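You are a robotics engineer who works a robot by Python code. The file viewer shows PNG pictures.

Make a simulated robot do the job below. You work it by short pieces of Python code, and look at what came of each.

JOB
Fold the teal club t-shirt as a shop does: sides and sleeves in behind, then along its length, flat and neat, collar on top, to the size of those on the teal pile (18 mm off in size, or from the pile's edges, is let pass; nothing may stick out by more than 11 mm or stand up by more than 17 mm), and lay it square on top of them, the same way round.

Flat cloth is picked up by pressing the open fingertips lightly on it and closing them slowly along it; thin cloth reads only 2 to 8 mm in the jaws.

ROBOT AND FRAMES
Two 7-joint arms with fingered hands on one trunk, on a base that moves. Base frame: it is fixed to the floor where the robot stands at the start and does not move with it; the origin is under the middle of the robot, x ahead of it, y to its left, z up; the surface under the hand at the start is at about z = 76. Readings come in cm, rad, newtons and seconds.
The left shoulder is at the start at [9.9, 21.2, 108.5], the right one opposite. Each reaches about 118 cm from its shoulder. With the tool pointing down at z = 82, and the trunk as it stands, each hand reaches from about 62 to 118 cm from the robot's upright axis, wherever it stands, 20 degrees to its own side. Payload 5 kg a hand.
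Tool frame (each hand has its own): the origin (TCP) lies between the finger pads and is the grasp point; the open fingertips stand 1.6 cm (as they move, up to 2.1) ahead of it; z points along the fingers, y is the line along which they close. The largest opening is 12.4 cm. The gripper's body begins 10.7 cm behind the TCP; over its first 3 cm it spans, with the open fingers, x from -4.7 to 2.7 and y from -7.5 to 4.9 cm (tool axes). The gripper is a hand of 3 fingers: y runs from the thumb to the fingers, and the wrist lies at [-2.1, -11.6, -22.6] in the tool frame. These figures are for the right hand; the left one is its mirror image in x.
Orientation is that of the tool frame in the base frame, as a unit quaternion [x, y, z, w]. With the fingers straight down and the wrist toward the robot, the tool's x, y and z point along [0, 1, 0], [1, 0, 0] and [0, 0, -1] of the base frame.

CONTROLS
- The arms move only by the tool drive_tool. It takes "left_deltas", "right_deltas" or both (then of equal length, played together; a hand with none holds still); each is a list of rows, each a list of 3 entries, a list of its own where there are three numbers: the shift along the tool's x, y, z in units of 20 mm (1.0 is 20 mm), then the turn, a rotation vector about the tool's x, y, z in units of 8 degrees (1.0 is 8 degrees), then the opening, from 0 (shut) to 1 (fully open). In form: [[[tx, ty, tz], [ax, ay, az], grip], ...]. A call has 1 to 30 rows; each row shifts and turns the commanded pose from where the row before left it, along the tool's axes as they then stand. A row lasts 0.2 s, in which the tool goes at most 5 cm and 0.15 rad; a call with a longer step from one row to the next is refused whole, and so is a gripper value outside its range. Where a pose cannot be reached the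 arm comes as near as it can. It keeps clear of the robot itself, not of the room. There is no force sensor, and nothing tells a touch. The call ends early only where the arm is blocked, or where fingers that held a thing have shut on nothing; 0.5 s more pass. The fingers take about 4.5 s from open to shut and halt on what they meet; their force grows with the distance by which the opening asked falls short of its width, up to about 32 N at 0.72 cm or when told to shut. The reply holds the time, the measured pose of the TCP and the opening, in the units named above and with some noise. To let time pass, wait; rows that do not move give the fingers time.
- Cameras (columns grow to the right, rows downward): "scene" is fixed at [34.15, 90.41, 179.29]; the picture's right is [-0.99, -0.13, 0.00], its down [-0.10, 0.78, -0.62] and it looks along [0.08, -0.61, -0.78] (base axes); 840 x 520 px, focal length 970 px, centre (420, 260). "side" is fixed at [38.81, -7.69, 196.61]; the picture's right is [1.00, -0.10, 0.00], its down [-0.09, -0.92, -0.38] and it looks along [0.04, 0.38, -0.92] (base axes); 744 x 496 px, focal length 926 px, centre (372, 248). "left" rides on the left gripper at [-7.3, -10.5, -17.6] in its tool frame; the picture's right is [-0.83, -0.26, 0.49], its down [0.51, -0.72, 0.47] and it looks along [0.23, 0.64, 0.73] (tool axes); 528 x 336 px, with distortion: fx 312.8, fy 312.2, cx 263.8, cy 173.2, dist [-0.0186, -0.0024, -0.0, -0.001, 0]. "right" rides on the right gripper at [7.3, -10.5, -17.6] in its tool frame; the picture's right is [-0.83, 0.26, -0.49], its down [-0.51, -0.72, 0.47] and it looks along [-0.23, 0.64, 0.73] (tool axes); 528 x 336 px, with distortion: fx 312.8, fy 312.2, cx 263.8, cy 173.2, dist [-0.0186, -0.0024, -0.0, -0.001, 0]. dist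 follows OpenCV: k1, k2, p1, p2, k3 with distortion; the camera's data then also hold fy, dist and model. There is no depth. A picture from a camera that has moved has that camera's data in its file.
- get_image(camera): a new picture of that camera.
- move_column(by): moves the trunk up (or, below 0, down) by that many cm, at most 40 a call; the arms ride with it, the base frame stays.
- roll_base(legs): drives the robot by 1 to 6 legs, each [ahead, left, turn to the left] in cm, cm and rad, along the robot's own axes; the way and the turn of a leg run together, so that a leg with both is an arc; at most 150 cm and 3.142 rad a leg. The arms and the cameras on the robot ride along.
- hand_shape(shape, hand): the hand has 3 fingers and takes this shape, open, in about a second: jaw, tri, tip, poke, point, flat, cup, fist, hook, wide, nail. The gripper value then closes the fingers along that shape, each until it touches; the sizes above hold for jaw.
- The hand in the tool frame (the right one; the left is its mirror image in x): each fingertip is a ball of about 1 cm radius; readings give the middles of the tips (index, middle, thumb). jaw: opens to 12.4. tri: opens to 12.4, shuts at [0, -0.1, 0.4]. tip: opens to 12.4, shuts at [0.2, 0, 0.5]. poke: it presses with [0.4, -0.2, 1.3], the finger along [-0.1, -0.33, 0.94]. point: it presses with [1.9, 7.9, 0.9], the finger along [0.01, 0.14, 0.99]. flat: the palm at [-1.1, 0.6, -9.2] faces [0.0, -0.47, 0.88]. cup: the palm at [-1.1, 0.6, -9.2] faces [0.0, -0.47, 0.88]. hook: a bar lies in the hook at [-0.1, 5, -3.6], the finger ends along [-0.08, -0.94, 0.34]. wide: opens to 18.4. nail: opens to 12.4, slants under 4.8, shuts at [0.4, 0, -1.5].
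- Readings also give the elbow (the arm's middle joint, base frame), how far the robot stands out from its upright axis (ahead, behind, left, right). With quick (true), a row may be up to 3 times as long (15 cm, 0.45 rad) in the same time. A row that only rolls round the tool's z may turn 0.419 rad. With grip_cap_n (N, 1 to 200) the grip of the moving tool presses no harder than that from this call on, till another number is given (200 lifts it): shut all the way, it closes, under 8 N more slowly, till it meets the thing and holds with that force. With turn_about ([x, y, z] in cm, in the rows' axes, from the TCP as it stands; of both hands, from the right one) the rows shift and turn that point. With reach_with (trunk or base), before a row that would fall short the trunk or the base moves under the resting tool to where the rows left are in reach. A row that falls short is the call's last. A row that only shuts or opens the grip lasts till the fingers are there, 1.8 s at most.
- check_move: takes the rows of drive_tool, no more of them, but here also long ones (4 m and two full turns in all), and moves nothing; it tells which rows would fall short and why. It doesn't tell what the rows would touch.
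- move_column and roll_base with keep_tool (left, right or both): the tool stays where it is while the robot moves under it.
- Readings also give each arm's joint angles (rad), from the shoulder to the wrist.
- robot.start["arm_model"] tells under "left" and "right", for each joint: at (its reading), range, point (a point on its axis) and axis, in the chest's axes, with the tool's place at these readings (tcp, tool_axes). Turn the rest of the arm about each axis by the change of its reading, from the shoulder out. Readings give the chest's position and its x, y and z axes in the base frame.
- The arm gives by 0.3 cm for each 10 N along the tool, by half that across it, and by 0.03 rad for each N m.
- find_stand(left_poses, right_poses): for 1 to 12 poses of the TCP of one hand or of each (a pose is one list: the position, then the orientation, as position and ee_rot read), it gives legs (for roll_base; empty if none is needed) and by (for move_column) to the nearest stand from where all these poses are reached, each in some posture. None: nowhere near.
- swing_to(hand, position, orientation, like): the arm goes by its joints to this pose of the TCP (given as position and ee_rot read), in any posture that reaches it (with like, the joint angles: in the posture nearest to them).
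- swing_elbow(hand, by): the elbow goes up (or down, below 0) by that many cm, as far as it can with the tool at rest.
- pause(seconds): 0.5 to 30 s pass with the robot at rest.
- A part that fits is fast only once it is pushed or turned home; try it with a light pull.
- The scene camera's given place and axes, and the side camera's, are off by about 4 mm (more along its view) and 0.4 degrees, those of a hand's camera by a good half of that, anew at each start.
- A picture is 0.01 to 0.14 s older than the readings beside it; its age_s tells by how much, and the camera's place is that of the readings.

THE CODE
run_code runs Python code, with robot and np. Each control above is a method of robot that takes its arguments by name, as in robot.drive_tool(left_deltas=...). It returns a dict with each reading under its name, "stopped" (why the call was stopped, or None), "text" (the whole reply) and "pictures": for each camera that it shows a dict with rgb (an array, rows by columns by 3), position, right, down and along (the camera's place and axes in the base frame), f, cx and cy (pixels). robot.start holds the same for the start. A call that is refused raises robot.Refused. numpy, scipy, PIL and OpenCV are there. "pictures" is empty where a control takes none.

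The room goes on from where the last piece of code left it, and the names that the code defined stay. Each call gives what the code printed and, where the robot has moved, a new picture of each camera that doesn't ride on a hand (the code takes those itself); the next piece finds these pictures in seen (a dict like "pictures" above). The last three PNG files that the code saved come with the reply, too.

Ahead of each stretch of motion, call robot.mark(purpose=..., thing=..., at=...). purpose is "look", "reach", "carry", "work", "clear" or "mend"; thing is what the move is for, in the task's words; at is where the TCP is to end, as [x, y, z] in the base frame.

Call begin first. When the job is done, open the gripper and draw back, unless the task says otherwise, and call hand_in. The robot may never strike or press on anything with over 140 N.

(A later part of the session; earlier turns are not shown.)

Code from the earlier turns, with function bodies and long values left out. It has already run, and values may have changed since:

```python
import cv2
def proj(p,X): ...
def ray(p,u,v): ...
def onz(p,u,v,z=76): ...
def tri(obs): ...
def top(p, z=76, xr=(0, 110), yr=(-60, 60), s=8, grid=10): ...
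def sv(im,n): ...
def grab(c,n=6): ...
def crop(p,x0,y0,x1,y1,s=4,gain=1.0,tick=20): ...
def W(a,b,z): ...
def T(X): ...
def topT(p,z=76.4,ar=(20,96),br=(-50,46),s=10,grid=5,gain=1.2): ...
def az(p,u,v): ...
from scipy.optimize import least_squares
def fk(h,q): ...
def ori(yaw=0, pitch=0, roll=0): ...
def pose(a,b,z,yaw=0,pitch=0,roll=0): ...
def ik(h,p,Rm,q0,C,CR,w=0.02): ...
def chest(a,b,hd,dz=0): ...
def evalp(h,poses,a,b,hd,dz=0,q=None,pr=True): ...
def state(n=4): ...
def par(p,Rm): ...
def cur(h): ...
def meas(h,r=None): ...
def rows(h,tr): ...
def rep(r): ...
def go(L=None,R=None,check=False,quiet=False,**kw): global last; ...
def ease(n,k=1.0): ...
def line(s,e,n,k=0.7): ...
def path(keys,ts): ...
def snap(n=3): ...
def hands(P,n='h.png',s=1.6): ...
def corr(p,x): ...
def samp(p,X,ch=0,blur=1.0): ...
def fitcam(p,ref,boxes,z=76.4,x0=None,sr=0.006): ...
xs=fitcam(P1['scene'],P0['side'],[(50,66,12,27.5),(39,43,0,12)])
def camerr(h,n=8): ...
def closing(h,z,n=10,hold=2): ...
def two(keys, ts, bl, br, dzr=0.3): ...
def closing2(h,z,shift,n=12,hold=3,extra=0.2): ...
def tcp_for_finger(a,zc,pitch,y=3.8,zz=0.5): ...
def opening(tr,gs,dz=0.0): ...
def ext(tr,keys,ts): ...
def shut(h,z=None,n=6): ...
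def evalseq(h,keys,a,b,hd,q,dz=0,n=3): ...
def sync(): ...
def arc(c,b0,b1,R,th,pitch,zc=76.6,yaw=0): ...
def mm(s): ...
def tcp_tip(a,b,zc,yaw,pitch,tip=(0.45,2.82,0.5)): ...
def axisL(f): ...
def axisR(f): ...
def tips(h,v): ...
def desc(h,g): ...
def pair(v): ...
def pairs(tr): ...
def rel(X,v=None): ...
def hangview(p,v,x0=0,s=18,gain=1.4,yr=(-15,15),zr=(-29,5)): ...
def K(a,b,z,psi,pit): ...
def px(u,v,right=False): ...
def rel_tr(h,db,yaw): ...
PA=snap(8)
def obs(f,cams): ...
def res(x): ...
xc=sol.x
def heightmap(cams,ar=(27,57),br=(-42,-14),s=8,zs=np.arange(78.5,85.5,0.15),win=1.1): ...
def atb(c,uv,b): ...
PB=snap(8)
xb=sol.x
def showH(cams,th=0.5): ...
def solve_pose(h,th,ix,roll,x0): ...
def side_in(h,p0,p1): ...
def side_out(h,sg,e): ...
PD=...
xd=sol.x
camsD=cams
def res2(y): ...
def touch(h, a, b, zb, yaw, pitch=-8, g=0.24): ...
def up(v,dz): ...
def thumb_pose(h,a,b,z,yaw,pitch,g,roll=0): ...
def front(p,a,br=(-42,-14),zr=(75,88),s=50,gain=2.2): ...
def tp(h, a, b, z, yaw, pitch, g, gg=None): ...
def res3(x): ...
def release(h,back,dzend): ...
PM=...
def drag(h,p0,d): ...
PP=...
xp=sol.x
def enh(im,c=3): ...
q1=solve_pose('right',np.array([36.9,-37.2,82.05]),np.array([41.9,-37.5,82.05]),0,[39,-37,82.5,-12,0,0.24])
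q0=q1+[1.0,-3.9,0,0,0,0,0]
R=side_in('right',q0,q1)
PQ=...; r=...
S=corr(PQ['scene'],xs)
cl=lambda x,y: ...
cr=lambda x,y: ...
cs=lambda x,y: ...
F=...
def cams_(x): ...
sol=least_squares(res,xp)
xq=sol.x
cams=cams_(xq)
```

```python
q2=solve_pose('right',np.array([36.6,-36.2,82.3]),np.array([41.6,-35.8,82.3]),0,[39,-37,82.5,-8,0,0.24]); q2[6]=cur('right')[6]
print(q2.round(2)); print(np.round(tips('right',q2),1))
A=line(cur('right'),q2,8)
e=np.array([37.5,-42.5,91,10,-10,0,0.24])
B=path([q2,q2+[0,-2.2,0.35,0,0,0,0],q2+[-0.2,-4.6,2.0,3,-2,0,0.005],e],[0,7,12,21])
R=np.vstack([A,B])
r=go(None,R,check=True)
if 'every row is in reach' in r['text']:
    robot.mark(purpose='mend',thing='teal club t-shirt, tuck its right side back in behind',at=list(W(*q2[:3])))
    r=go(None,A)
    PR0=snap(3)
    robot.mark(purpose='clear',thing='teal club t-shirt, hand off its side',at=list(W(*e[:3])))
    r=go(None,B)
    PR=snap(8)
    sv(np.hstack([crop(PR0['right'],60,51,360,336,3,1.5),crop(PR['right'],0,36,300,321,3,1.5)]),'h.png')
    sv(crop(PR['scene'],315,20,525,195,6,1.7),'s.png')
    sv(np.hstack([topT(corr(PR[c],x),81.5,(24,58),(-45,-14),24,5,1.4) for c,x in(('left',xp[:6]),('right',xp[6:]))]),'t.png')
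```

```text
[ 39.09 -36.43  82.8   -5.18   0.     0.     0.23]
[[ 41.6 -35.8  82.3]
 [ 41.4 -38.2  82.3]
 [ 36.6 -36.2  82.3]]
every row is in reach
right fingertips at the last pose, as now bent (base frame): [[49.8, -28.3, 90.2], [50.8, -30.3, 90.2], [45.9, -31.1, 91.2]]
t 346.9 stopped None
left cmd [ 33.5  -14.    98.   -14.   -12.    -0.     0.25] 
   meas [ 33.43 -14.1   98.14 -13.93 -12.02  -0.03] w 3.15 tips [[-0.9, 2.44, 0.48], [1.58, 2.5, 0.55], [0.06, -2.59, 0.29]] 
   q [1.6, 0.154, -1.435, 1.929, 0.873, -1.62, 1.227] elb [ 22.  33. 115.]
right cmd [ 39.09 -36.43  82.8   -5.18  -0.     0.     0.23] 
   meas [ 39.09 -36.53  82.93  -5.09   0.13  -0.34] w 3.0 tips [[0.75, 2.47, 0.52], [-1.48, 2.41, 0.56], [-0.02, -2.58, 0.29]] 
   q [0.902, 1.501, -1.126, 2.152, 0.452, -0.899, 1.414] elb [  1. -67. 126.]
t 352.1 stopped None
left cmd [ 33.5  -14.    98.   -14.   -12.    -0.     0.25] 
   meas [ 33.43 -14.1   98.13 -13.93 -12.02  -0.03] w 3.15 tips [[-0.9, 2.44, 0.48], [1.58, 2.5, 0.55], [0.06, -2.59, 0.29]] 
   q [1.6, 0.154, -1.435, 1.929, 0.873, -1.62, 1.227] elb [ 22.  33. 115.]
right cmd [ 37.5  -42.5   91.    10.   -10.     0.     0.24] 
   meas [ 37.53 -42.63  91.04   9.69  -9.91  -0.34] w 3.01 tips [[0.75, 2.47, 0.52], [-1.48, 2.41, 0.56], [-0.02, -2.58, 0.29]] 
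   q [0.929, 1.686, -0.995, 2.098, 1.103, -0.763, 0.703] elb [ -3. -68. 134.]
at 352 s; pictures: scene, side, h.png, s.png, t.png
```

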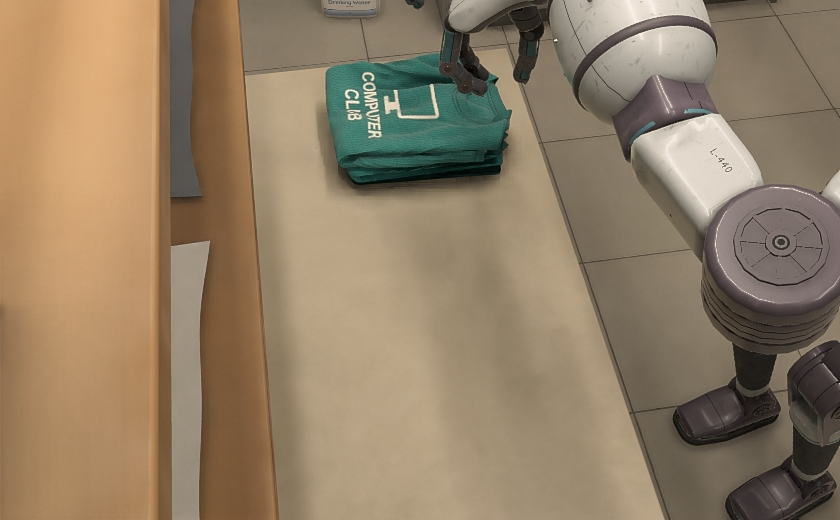

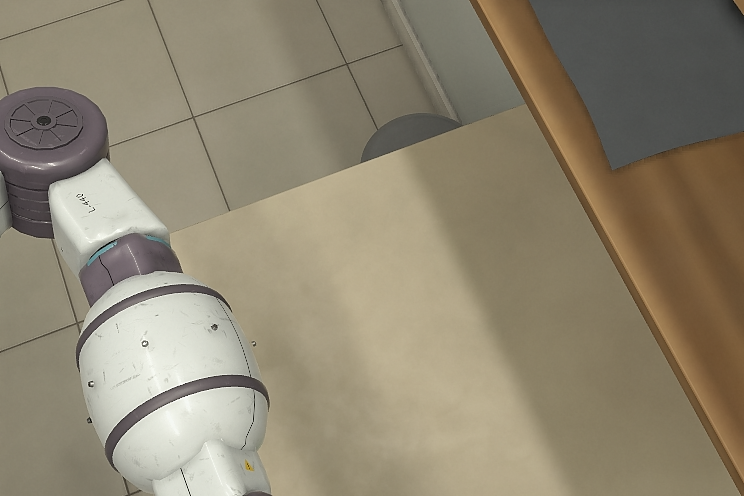

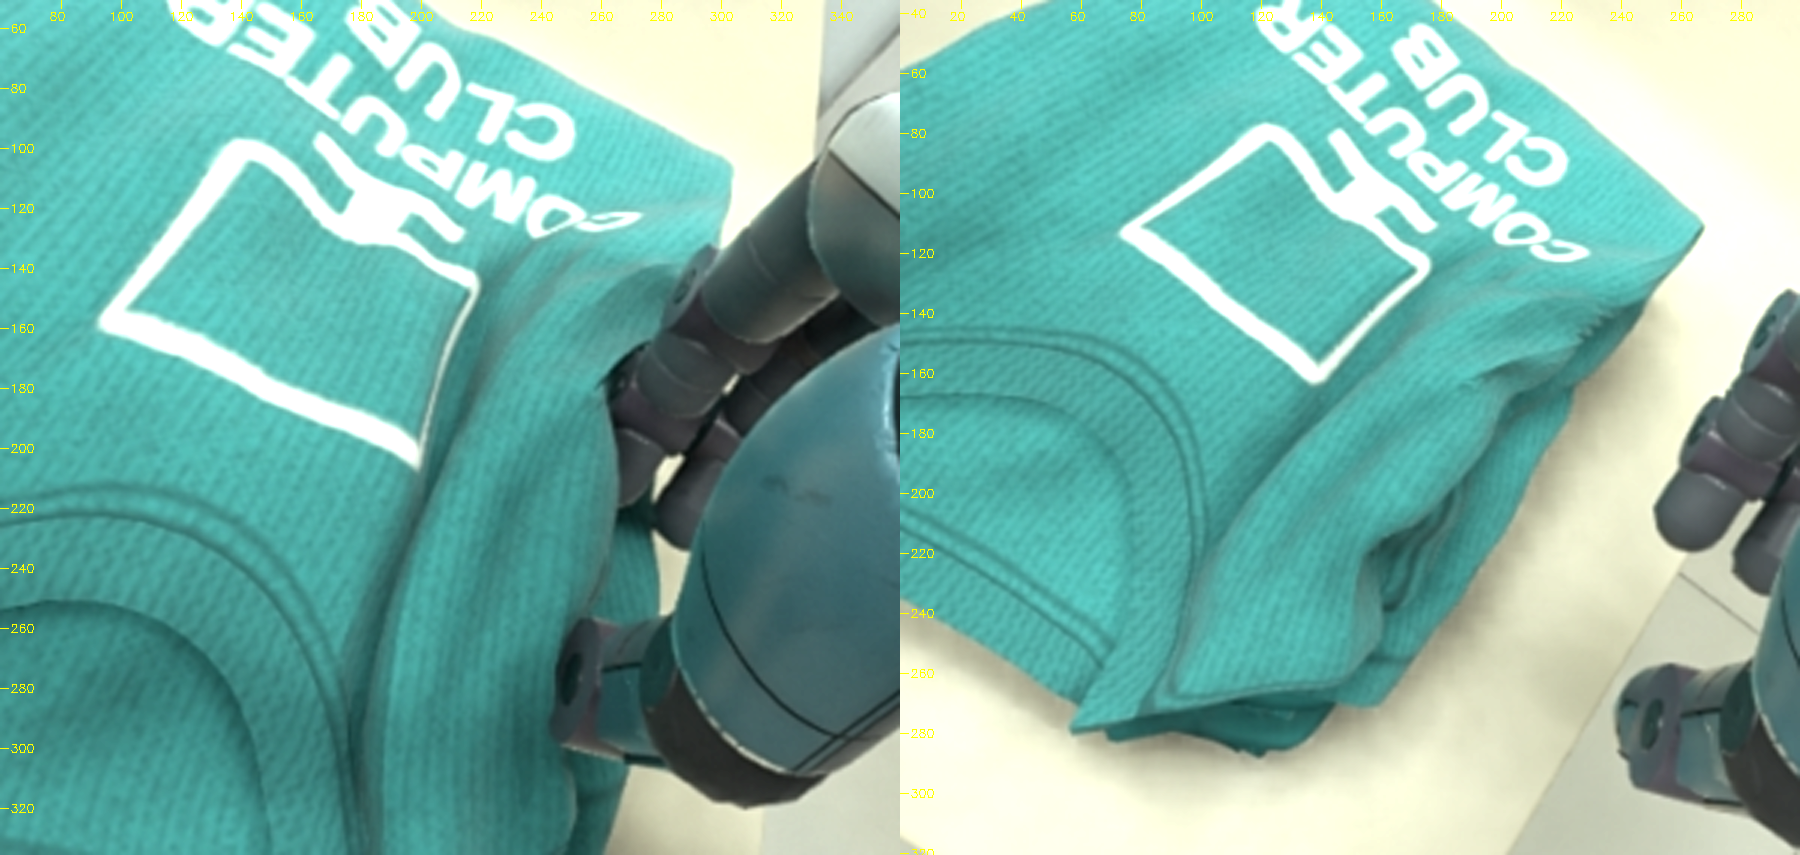

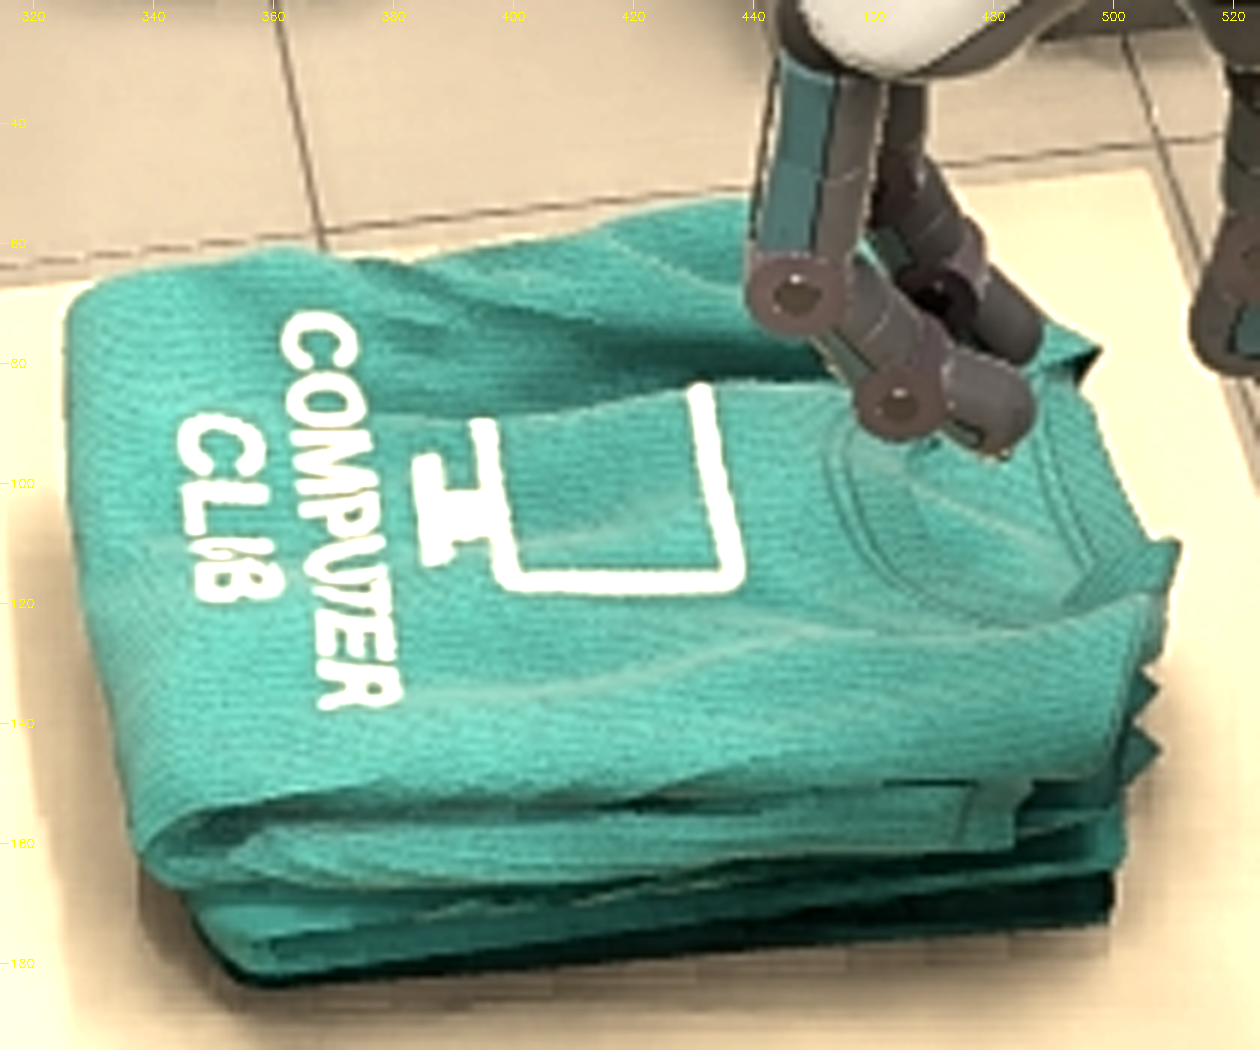

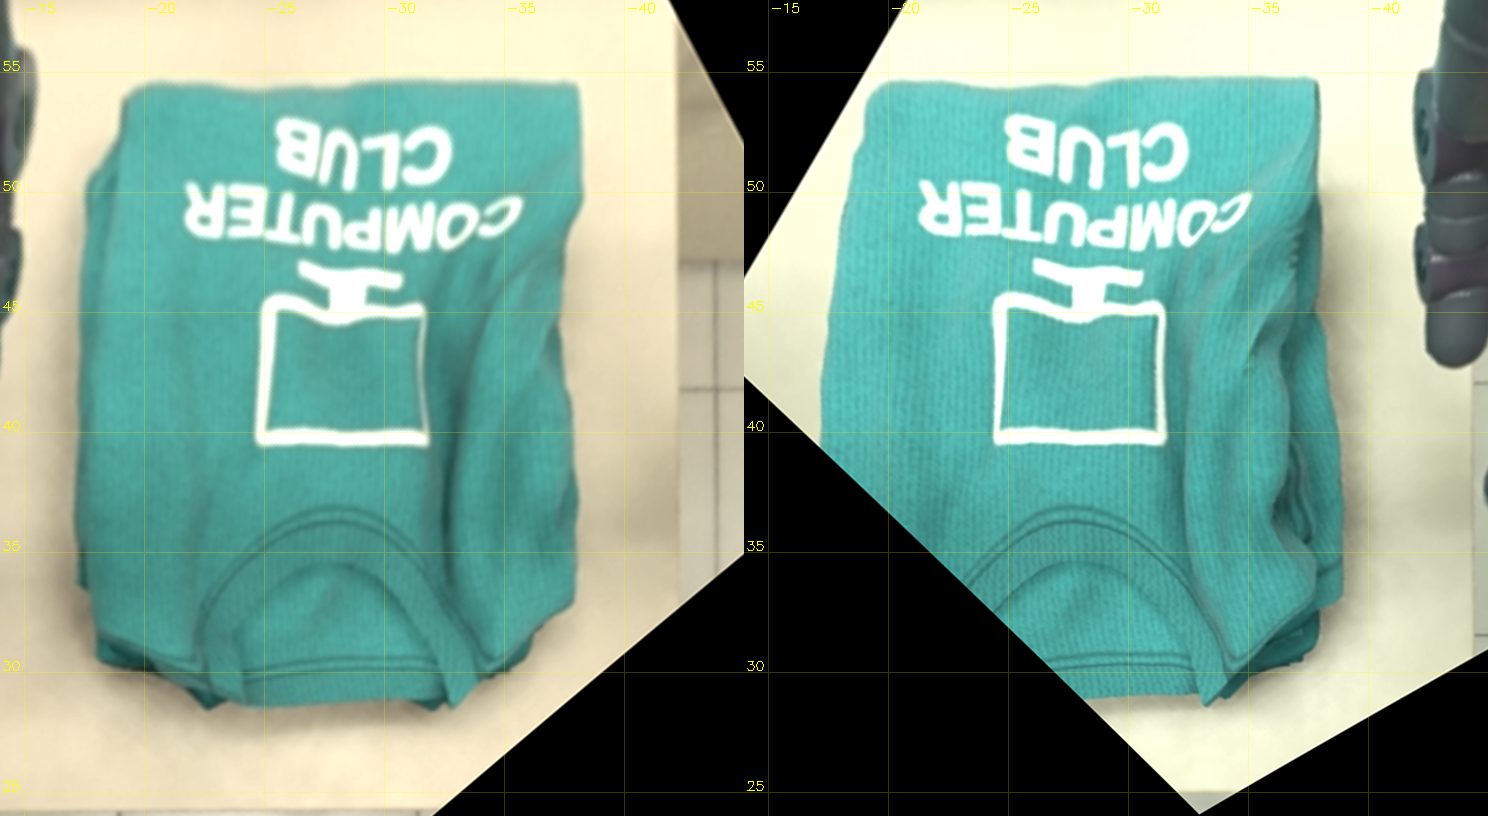

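```python
S=corr(PR['scene'],xs)
cl=lambda x,y:(245+x/5-.5,20+y/5-.5); cr=lambda x,y:((x-900)/3-.5,36+y/3-.5); cs=lambda x,y:(315+x/6-.5,20+y/6-.5)
# print corners: take the left camera's from the rectified view
def fromtop(c,px,py,z=81.5): return tuple(proj(c,W(58-py/24,-14-px/24,z)))
cL=corr(PR['left'],xp[:6]); cl=lambda x,y:fromtop(cL,x,y)
F={'monNR':((424,438),(1316,375),(699,390)),'monFR':((420,311),(1423,267),(483,425)),'monFL':((272,303),(1266,133),(512,579)),'monNL':((263,438),(1129,233),(732,578)),'stL':((303,268),(1335,134),(435,556)),'colR':((453,707),(1071,731),(1102,350))}
def cams_(x): return corr(PR['left'],x[:6]),corr(PR['right'],x[6:]),S
sol=least_squares(res,xp); xr=sol.x; print(xr.round(4)); cams=cams_(xr); camsR=cams
for n,f in F.items():
    X,e=tri(obs(f,cams)); print(n,T(X).round(2),np.abs(e).max())
print(T(np.array(cams[1]['position'])).round(1))
def showH2(cams,th=0.4,bs=np.arange(-28,-40,-1),As=range(53,30,-1),win=0.7):
    Hm,Cf=heightmap(cams,win=win)
    print('     '+' '.join('%5d'%b for b in bs))
    for a in As: print('%4d '%a+' '.join(('%5.1f'%Hm[int((57-a)*8),int((-14-b)*8)] if Cf[int((57-a)*8),int((-14-b)*8)]>th else '    .') for b in bs))
showH2(cams[:2],0.55)
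for uv,bs in(((360,60.5),(-35,-36,-37)),((390,61),(-34.5,-35.5,-36.5)),((408,58),(-34.5,-35.5,-36.5)),((420,55),(-34,-35,-36)),((435,52),(-34,-35,-36))): print(uv,[atb(S,uv,b) for b in bs])
sv(enh(crop(PR['right'],60,90,280,300,6,1.3)),'r.png')
sv(enh(crop(PR['left'],330,20,528,200,6,1.3)),'l.png')
```

```text
[-0.0087 -0.104   0.3362 -0.0025 -0.0018  0.0061 -0.0908  0.0516 -0.1957  0.0028  0.0017 -0.0151]
monNR [ 39.46 -31.44  82.07] 1.2
monFR [ 44.85 -31.39  81.73] 0.5
monFL [ 44.92 -25.18  82.27] 0.9
monNL [ 39.63 -24.85  81.83] 0.3
stL [ 46.59 -26.5   82.04] 0.6
colR [ 28.62 -33.11  80.38] 0.2
[ 29.1 -36.6 109.8]
       -28   -29   -30   -31   -32   -33   -34   -35   -36   -37   -38   -39
  53  82.0  81.5  81.7  82.0  83.5  83.5  83.3  83.6  81.8  81.7  81.7  81.7
  52  83.8  81.4  81.5  81.8  82.0  82.0  82.0  83.8  82.1  81.8  81.8  81.8
  51  81.4  81.2  81.4  81.7  82.0  82.0  82.0  84.5  84.4  82.0  82.0  82.0
  50  81.2  81.2  81.2  81.5  82.0  82.0  82.3  82.6     .  82.0  82.0  82.0
  49  81.2  81.2  81.2  81.4  81.7  81.8  82.4  82.7  82.6  81.1  80.8  81.1
  48  81.4  81.2  81.2  81.4  81.5  81.8  82.1  82.7     .  80.5  80.3  80.3
  47  81.4  81.5  81.4  81.4  81.5  81.8  82.3  82.9  79.7  79.7  80.2  80.2
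  46  81.4  81.7  81.7  81.7  81.7  82.0  83.2  80.3  80.2  80.0  79.9  79.6
  45  81.4  81.7  81.7  81.7  81.7  81.7     .     .     .     .  80.0  79.6
  44  81.5  81.8  81.7  81.7  81.7  85.1     .     .  81.5  81.2     .  79.4
  43  81.7  82.0  81.7  81.5  81.7     .     .     .  81.8  81.7     .  79.3
  42  80.9  79.1  78.5  81.7  81.7  83.0  83.3  78.5  78.5  82.0     .  79.3
  41  81.7  81.7  81.7  81.7  81.8  83.0  78.5  78.5     .     .     .  79.1
  40  81.5  79.9  81.8  81.8  82.0  82.9  78.5  78.5     .  82.0     .  79.0
  39  81.4  80.3  81.8  82.0  82.3  82.7  78.5     .     .     .     .  79.0
  38  81.7  81.5  82.0  82.3  82.4  82.6  83.2     .  82.7     .     .  78.8
  37  81.5  81.5  81.7  82.3  82.3  82.4  82.9     .  83.2     .     .  78.5
  36  81.5  81.4  81.4  82.0  82.1  82.1  82.4     .  83.5     .     .  78.5
  35  80.8  80.5  80.8  81.8  82.0  82.0  82.3     .     .  78.5  78.8  78.7
  34  80.6  80.2  80.2  80.3  81.7  81.7  81.8     .  79.0  78.5  79.0  78.8
  33  80.3  79.7  79.9  79.9  80.6  81.1  81.5  80.9  79.6  78.8  78.5  78.7
  32     .  79.1  79.6  79.6  80.0  80.9  81.2  80.9  80.0  78.7     .     .
  31     .     .  78.7  79.6  80.0  80.5  81.1  80.8  79.7  78.5     .     .
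(360, 60.5) [array([ 49.5, -35. ,  85. ]), array([ 49.4, -36. ,  84.1]), array([ 49.3, -37. ,  83.3])]
(390, 61) [array([ 45. , -34.5,  84.7]), array([ 44.9, -35.5,  83.9]), array([ 44.8, -36.5,  83. ])]
(408, 58) [array([ 42.3, -34.5,  84.9]), array([ 42.2, -35.5,  84.1]), array([ 42. , -36.5,  83.2])]
(420, 55) [array([ 40.6, -34. ,  85.7]), array([ 40.4, -35. ,  84.8]), array([ 40.3, -36. ,  84. ])]
(435, 52) [array([ 38.4, -34. ,  86. ]), array([ 38.2, -35. ,  85.1]), array([ 38. , -36. ,  84.3])]
at 352 s; pictures: r.png, l.png
```

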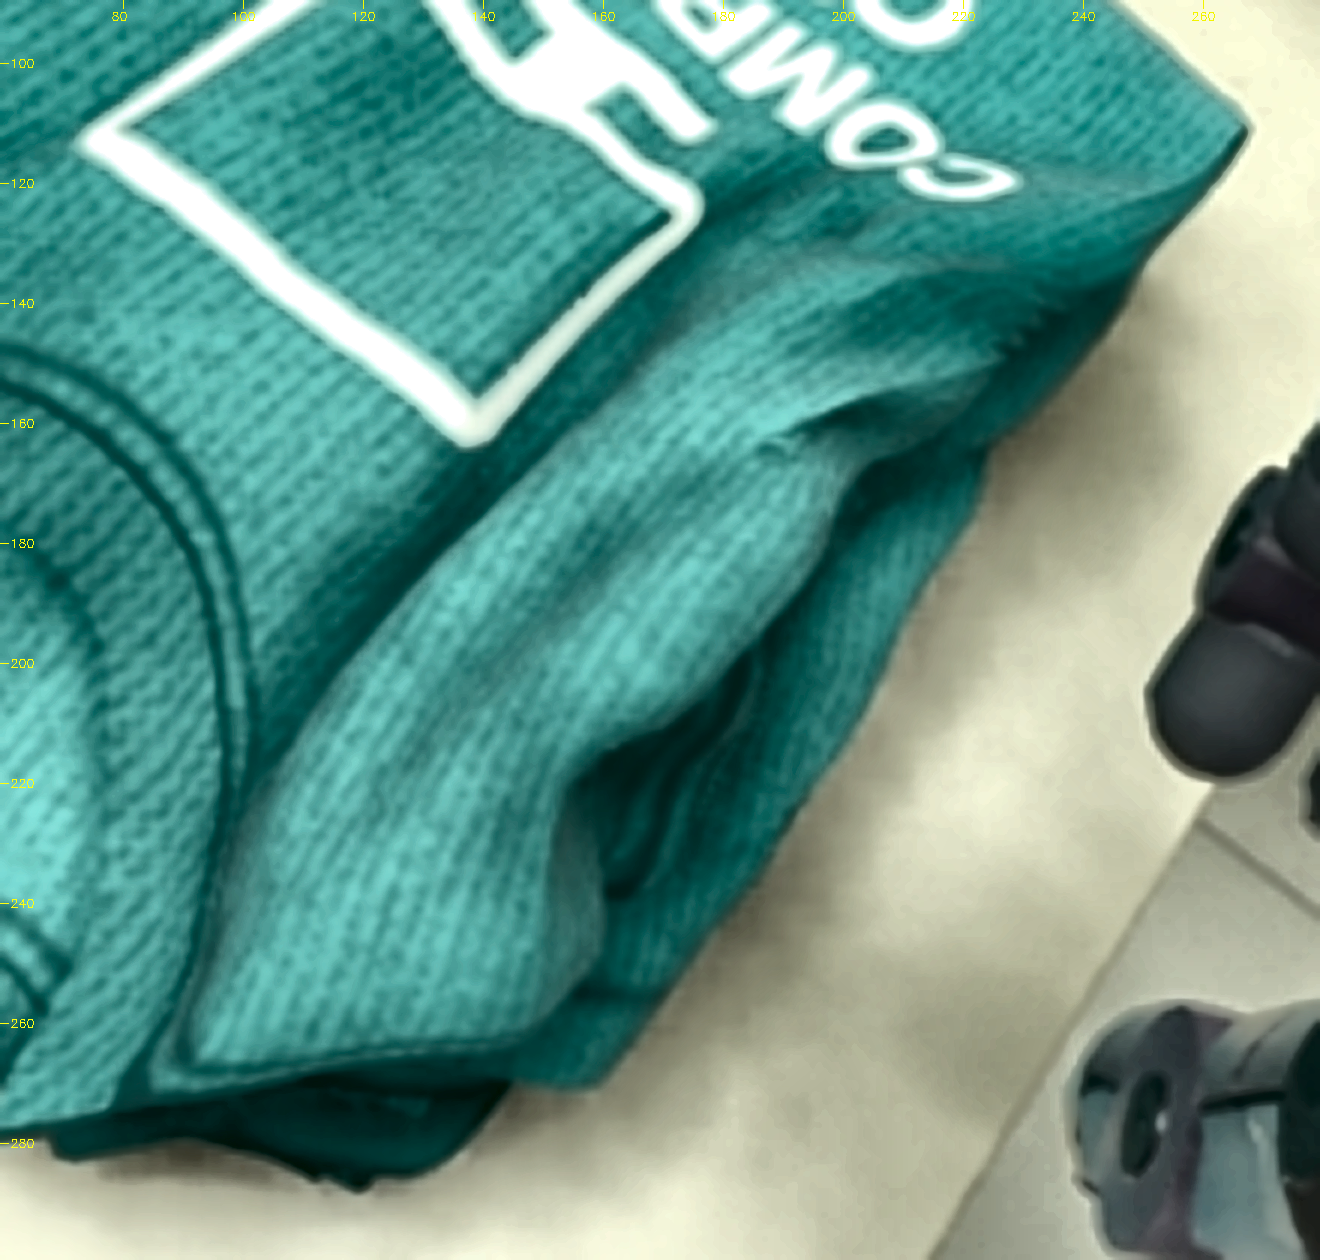

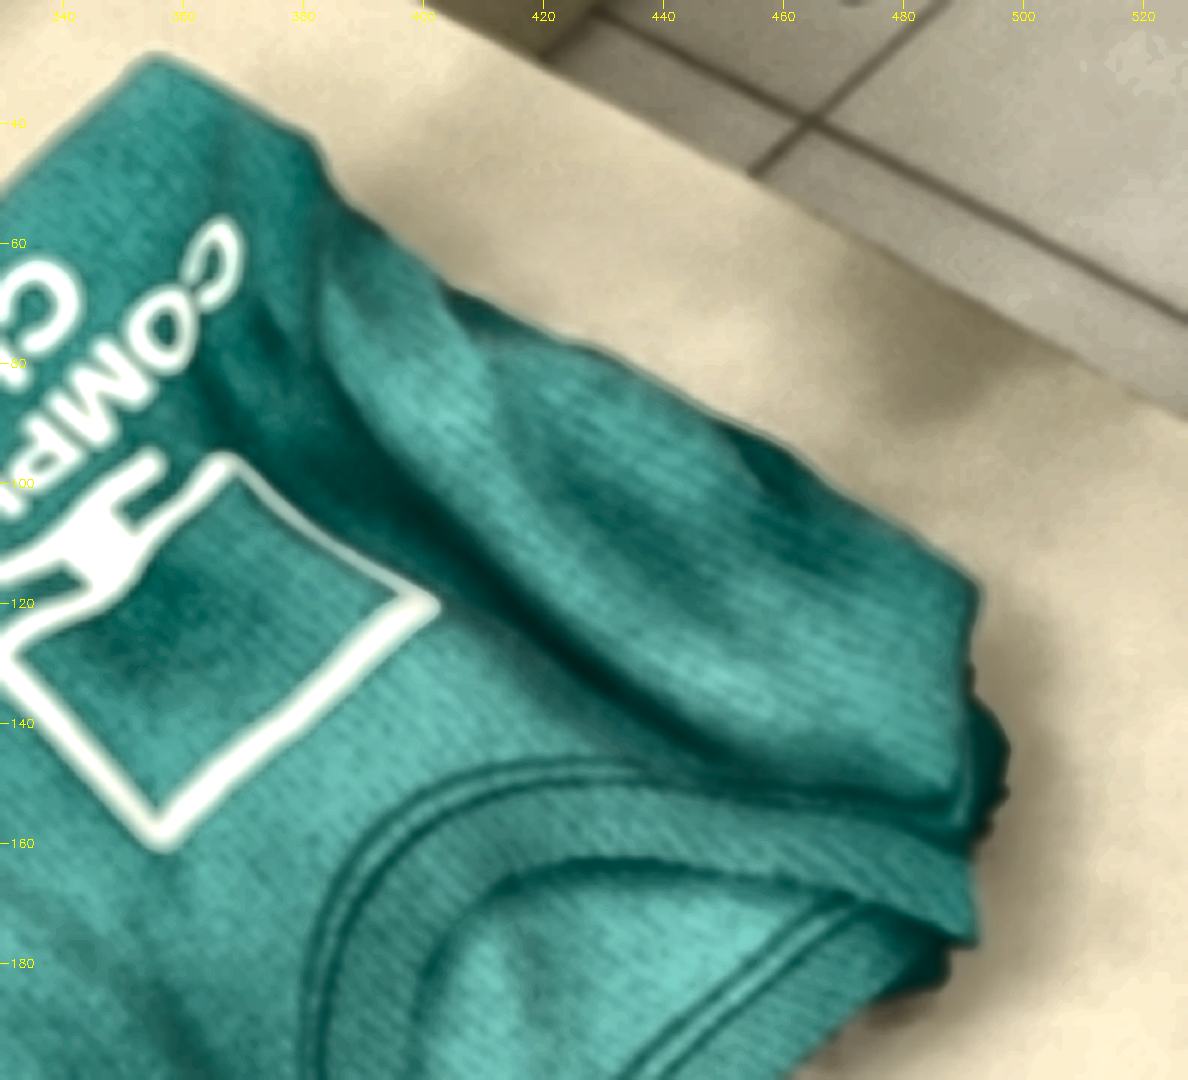

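```python
f0=solve_pose('right',np.array([37.6,-35.0,84.55]),np.array([42.8,-34.55,84.5]),0,[40,-35,85,-5,0,0.25]); f0[6]=0.24
f1=f0+[0,-1.9,-0.65,0,0,0,0]; f2=f1+[0,-0.1,-0.3,0,0,0,0]
print(f0.round(2),f2.round(2)); print(np.round(tips('right',f2),1))
m=up(f0,2.6)+[-0.2,-0.3,0,1,-1,0,0]
A=path([cur('right'),m,f0,f1,f2],[0,9,14,23,26])
r=go(None,A,check=True)
if 'every row is in reach' in r['text']:
    robot.mark(purpose='mend',thing='teal club t-shirt, smooth its right edge flat',at=list(W(*f2[:3])))
    r=go(None,A)
    PS0=snap(5)
    sv(np.hstack([crop(PS0['left'],245,0,528,285,3,1.5),crop(PS0['right'],60,51,360,336,3,1.5)]),'h.png')
    sv(crop(PS0['scene'],315,20,525,195,6,1.7),'s.png')
    sv(topT(corr(PS0['left'],xp[:6]),81.5,(24,58),(-45,-14),24,5,1.4),'t.png')
```

```text
[ 40.2  -35.2   85.02  -4.43  -0.56   0.     0.24] [ 40.2  -37.2   84.07  -4.43  -0.56   0.     0.24]
[[ 42.7 -36.5  83.6]
 [ 42.5 -39.   83.6]
 [ 37.7 -37.   83.6]]
every row is in reach
right fingertips at the last pose, as now bent (base frame): [[51.4, -22.9, 83.6], [51.9, -25.2, 83.7], [46.7, -24.7, 83.9]]
t 357.4 stopped None
left cmd [ 33.5  -14.    98.   -14.   -12.    -0.     0.25] 
   meas [ 33.43 -14.1   98.13 -13.93 -12.02  -0.03] w 3.15 tips [[-0.9, 2.44, 0.48], [1.58, 2.5, 0.55], [0.06, -2.59, 0.29]] 
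   q [1.595, 0.155, -1.436, 1.927, 0.871, -1.616, 1.225] elb [ 22.  33. 116.]
right cmd [ 40.2  -37.2   84.07  -4.43  -0.56   0.     0.24] 
   meas [ 40.17 -37.33  84.18  -4.52  -0.36  -0.29] w 3.01 tips [[0.75, 2.47, 0.52], [-1.48, 2.41, 0.56], [-0.02, -2.58, 0.29]] 
   q [0.918, 1.51, -1.11, 2.129, 0.515, -0.881, 1.353] elb [  1. -67. 126.]
at 357 s; pictures: scene, side, h.png, s.png, t.png
```

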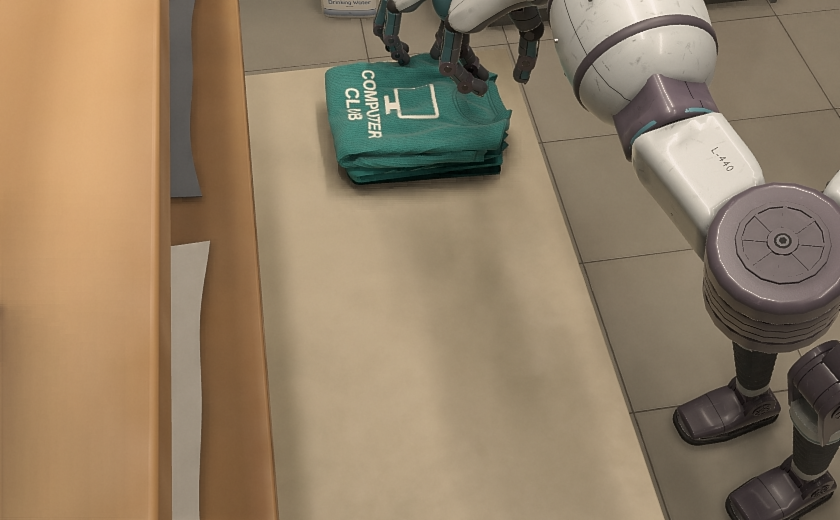

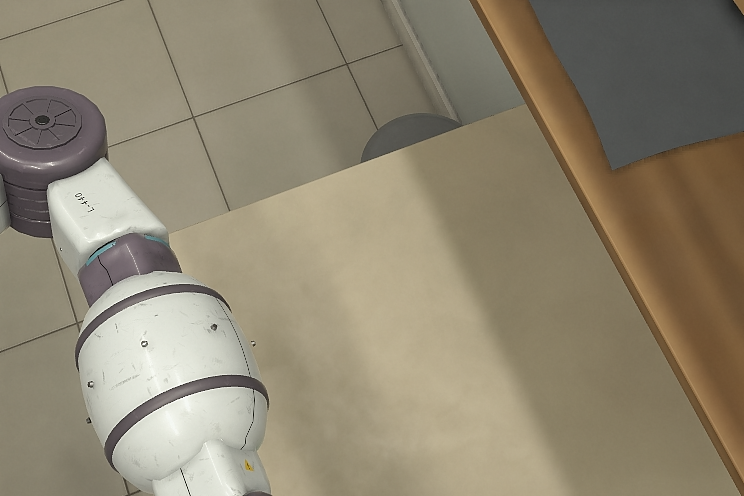

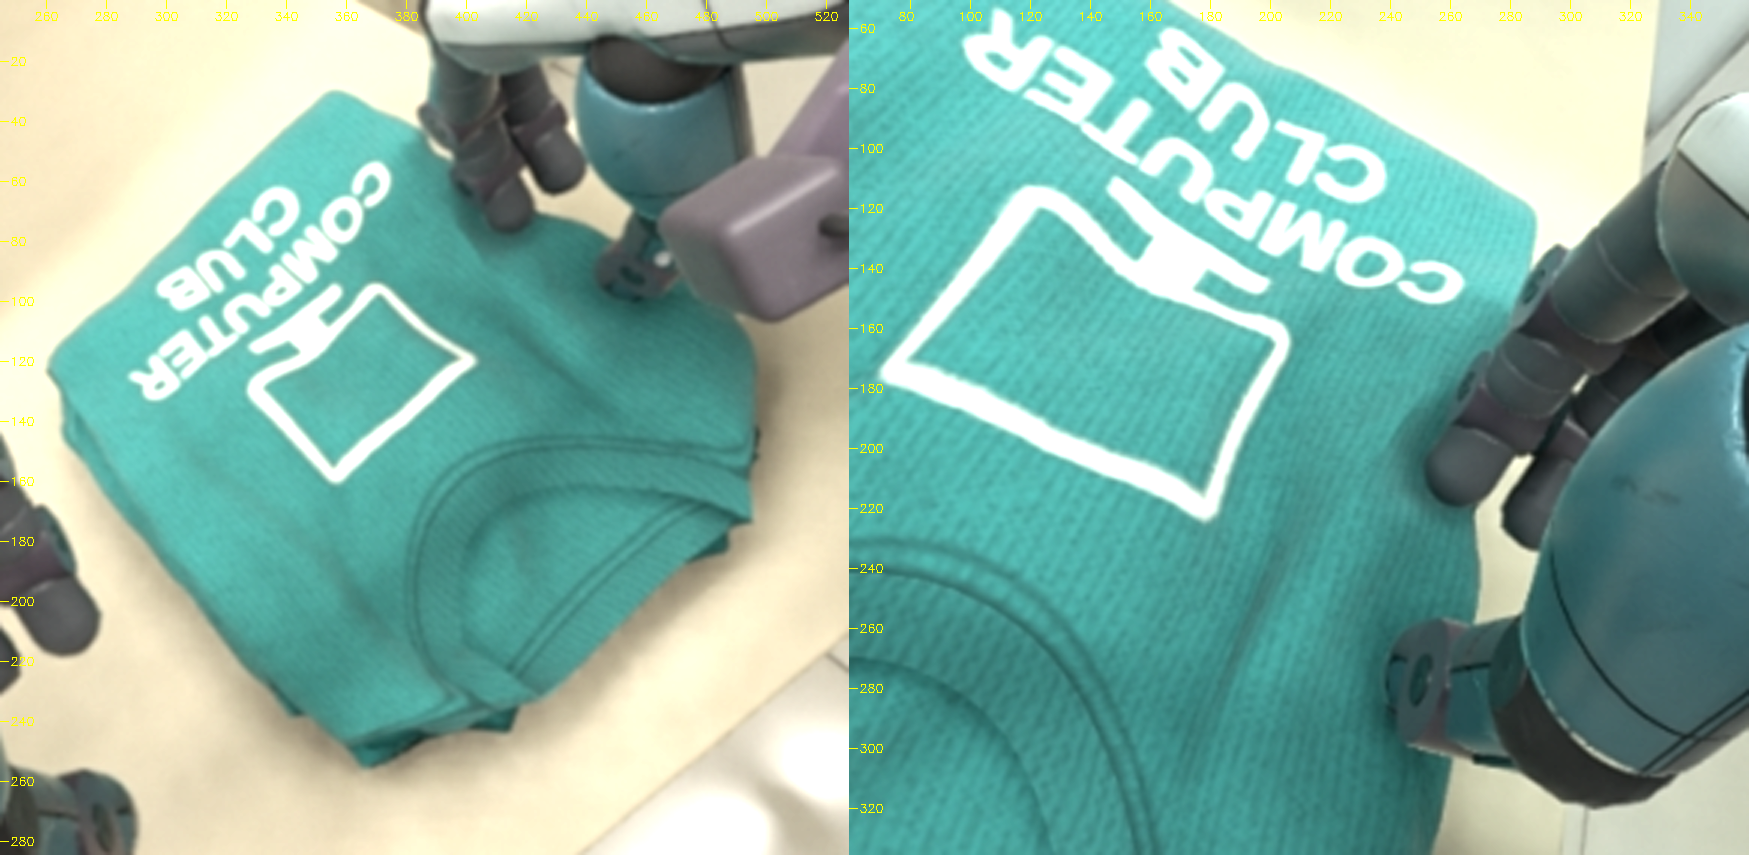

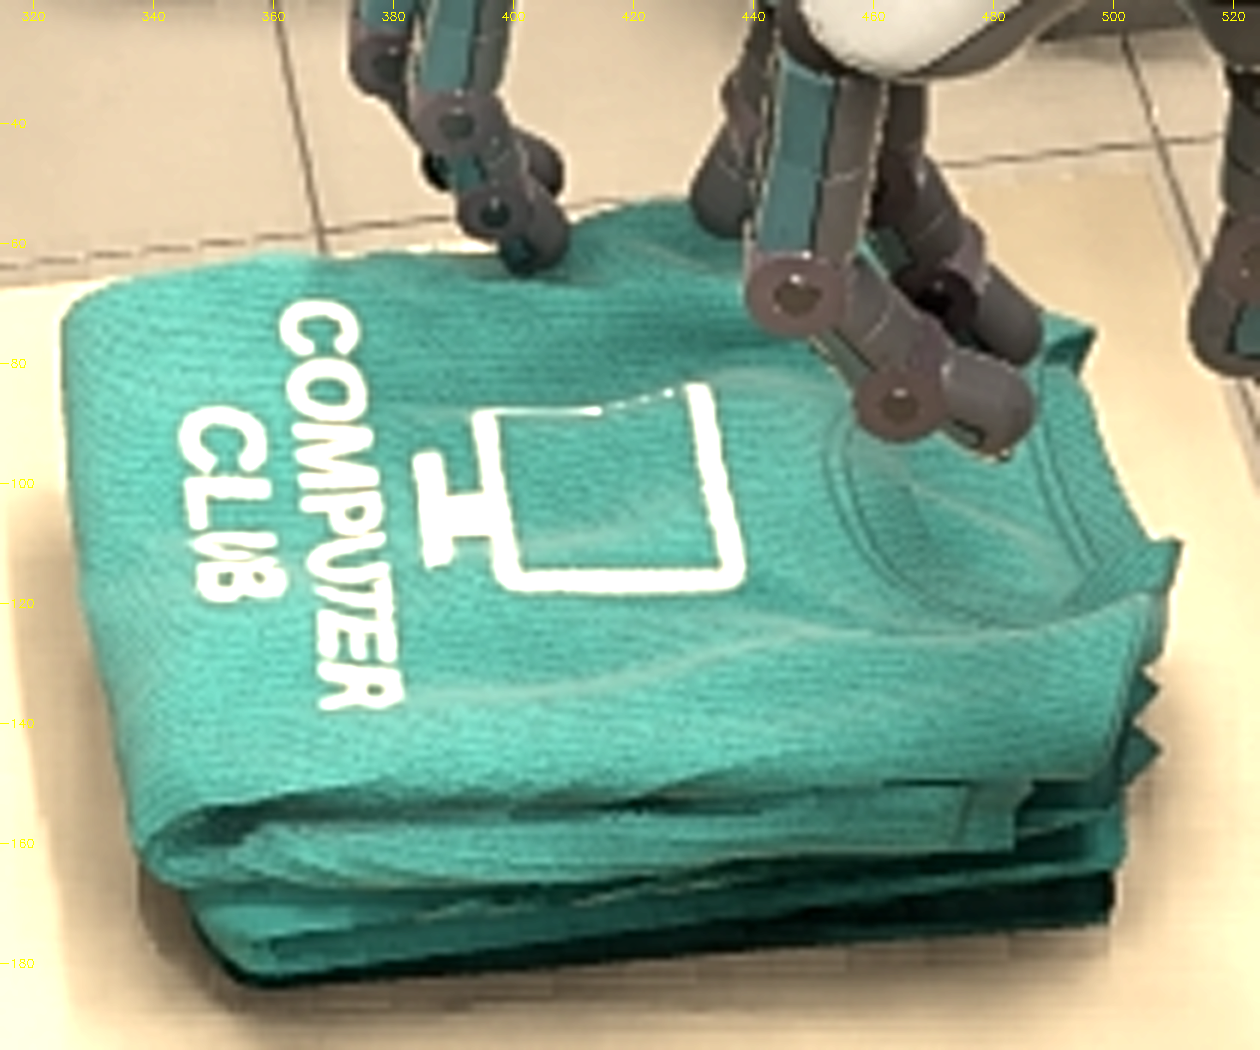

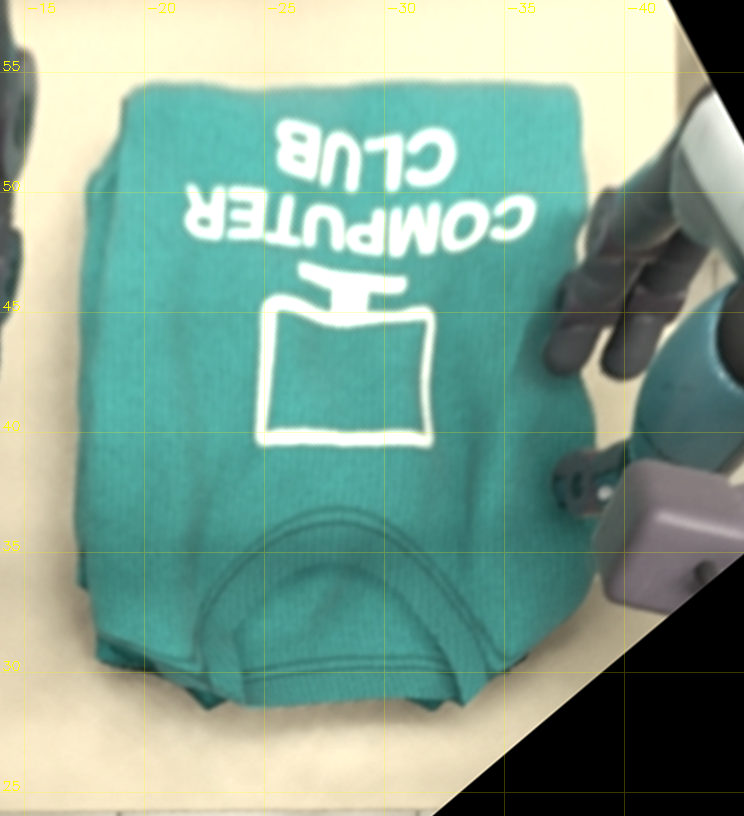

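```python
s=cur('right'); f3=s+[0,-0.5,-0.3,0,0,0,0]
A=np.vstack([line(s,f3,5),[f3]*2])
e=np.array([35.5,-41.5,98,12,-14,0,0.25])
B=path([f3,up(f3,1.5)+[0,-0.15,0,0,0,0,0],up(f3,4.5)+[-0.5,-0.8,0,2,-2,0,0],e],[0,4,8,18])
r=go(None,np.vstack([A,B]),check=True)
if 'every row is in reach' in r['text']:
    robot.mark(purpose='mend',thing='teal club t-shirt, smooth its right edge flat',at=list(W(*f3[:3])))
    r=go(None,A,quiet=True)
    robot.mark(purpose='clear',thing='teal club t-shirt, hand off it',at=list(W(*e[:3])))
    r=go(None,B)
    PS=snap(8)
    sv(crop(PS['left'],245,20,520,285,5,1.5),'l.png')
    sv(crop(PS['right'],5,20,285,295,5,1.5),'r.png')
    sv(crop(PS['scene'],315,35,525,195,7,1.7),'s.png')
```

```text
every row is in reach
right fingertips at the last pose, as now bent (base frame): [[47.5, -27.9, 97.0], [48.6, -29.9, 97.0], [43.6, -30.9, 98.4]]
t 363.0 stopped None
left cmd [ 33.5  -14.    98.   -14.   -12.    -0.     0.25] 
   meas [ 33.43 -14.1   98.12 -13.93 -12.02  -0.03] w 3.15 tips [[-0.9, 2.44, 0.48], [1.58, 2.5, 0.55], [0.06, -2.59, 0.29]] 
   q [1.595, 0.155, -1.436, 1.927, 0.871, -1.616, 1.225] elb [ 22.  33. 116.]
right cmd [ 35.5  -41.5   98.    12.   -14.     0.     0.25] 
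   meas [ 35.43 -41.56  98.07  11.82 -14.05  -0.2 ] w 3.15 tips [[0.76, 2.46, 0.49], [-1.44, 2.51, 0.53], [-0.04, -2.63, 0.31]] 
   q [1.0, 1.737, -0.923, 2.157, 1.304, -0.923, 0.576] elb [ -5. -69. 136.]
at 363 s; pictures: scene, side, l.png, r.png, s.png
```

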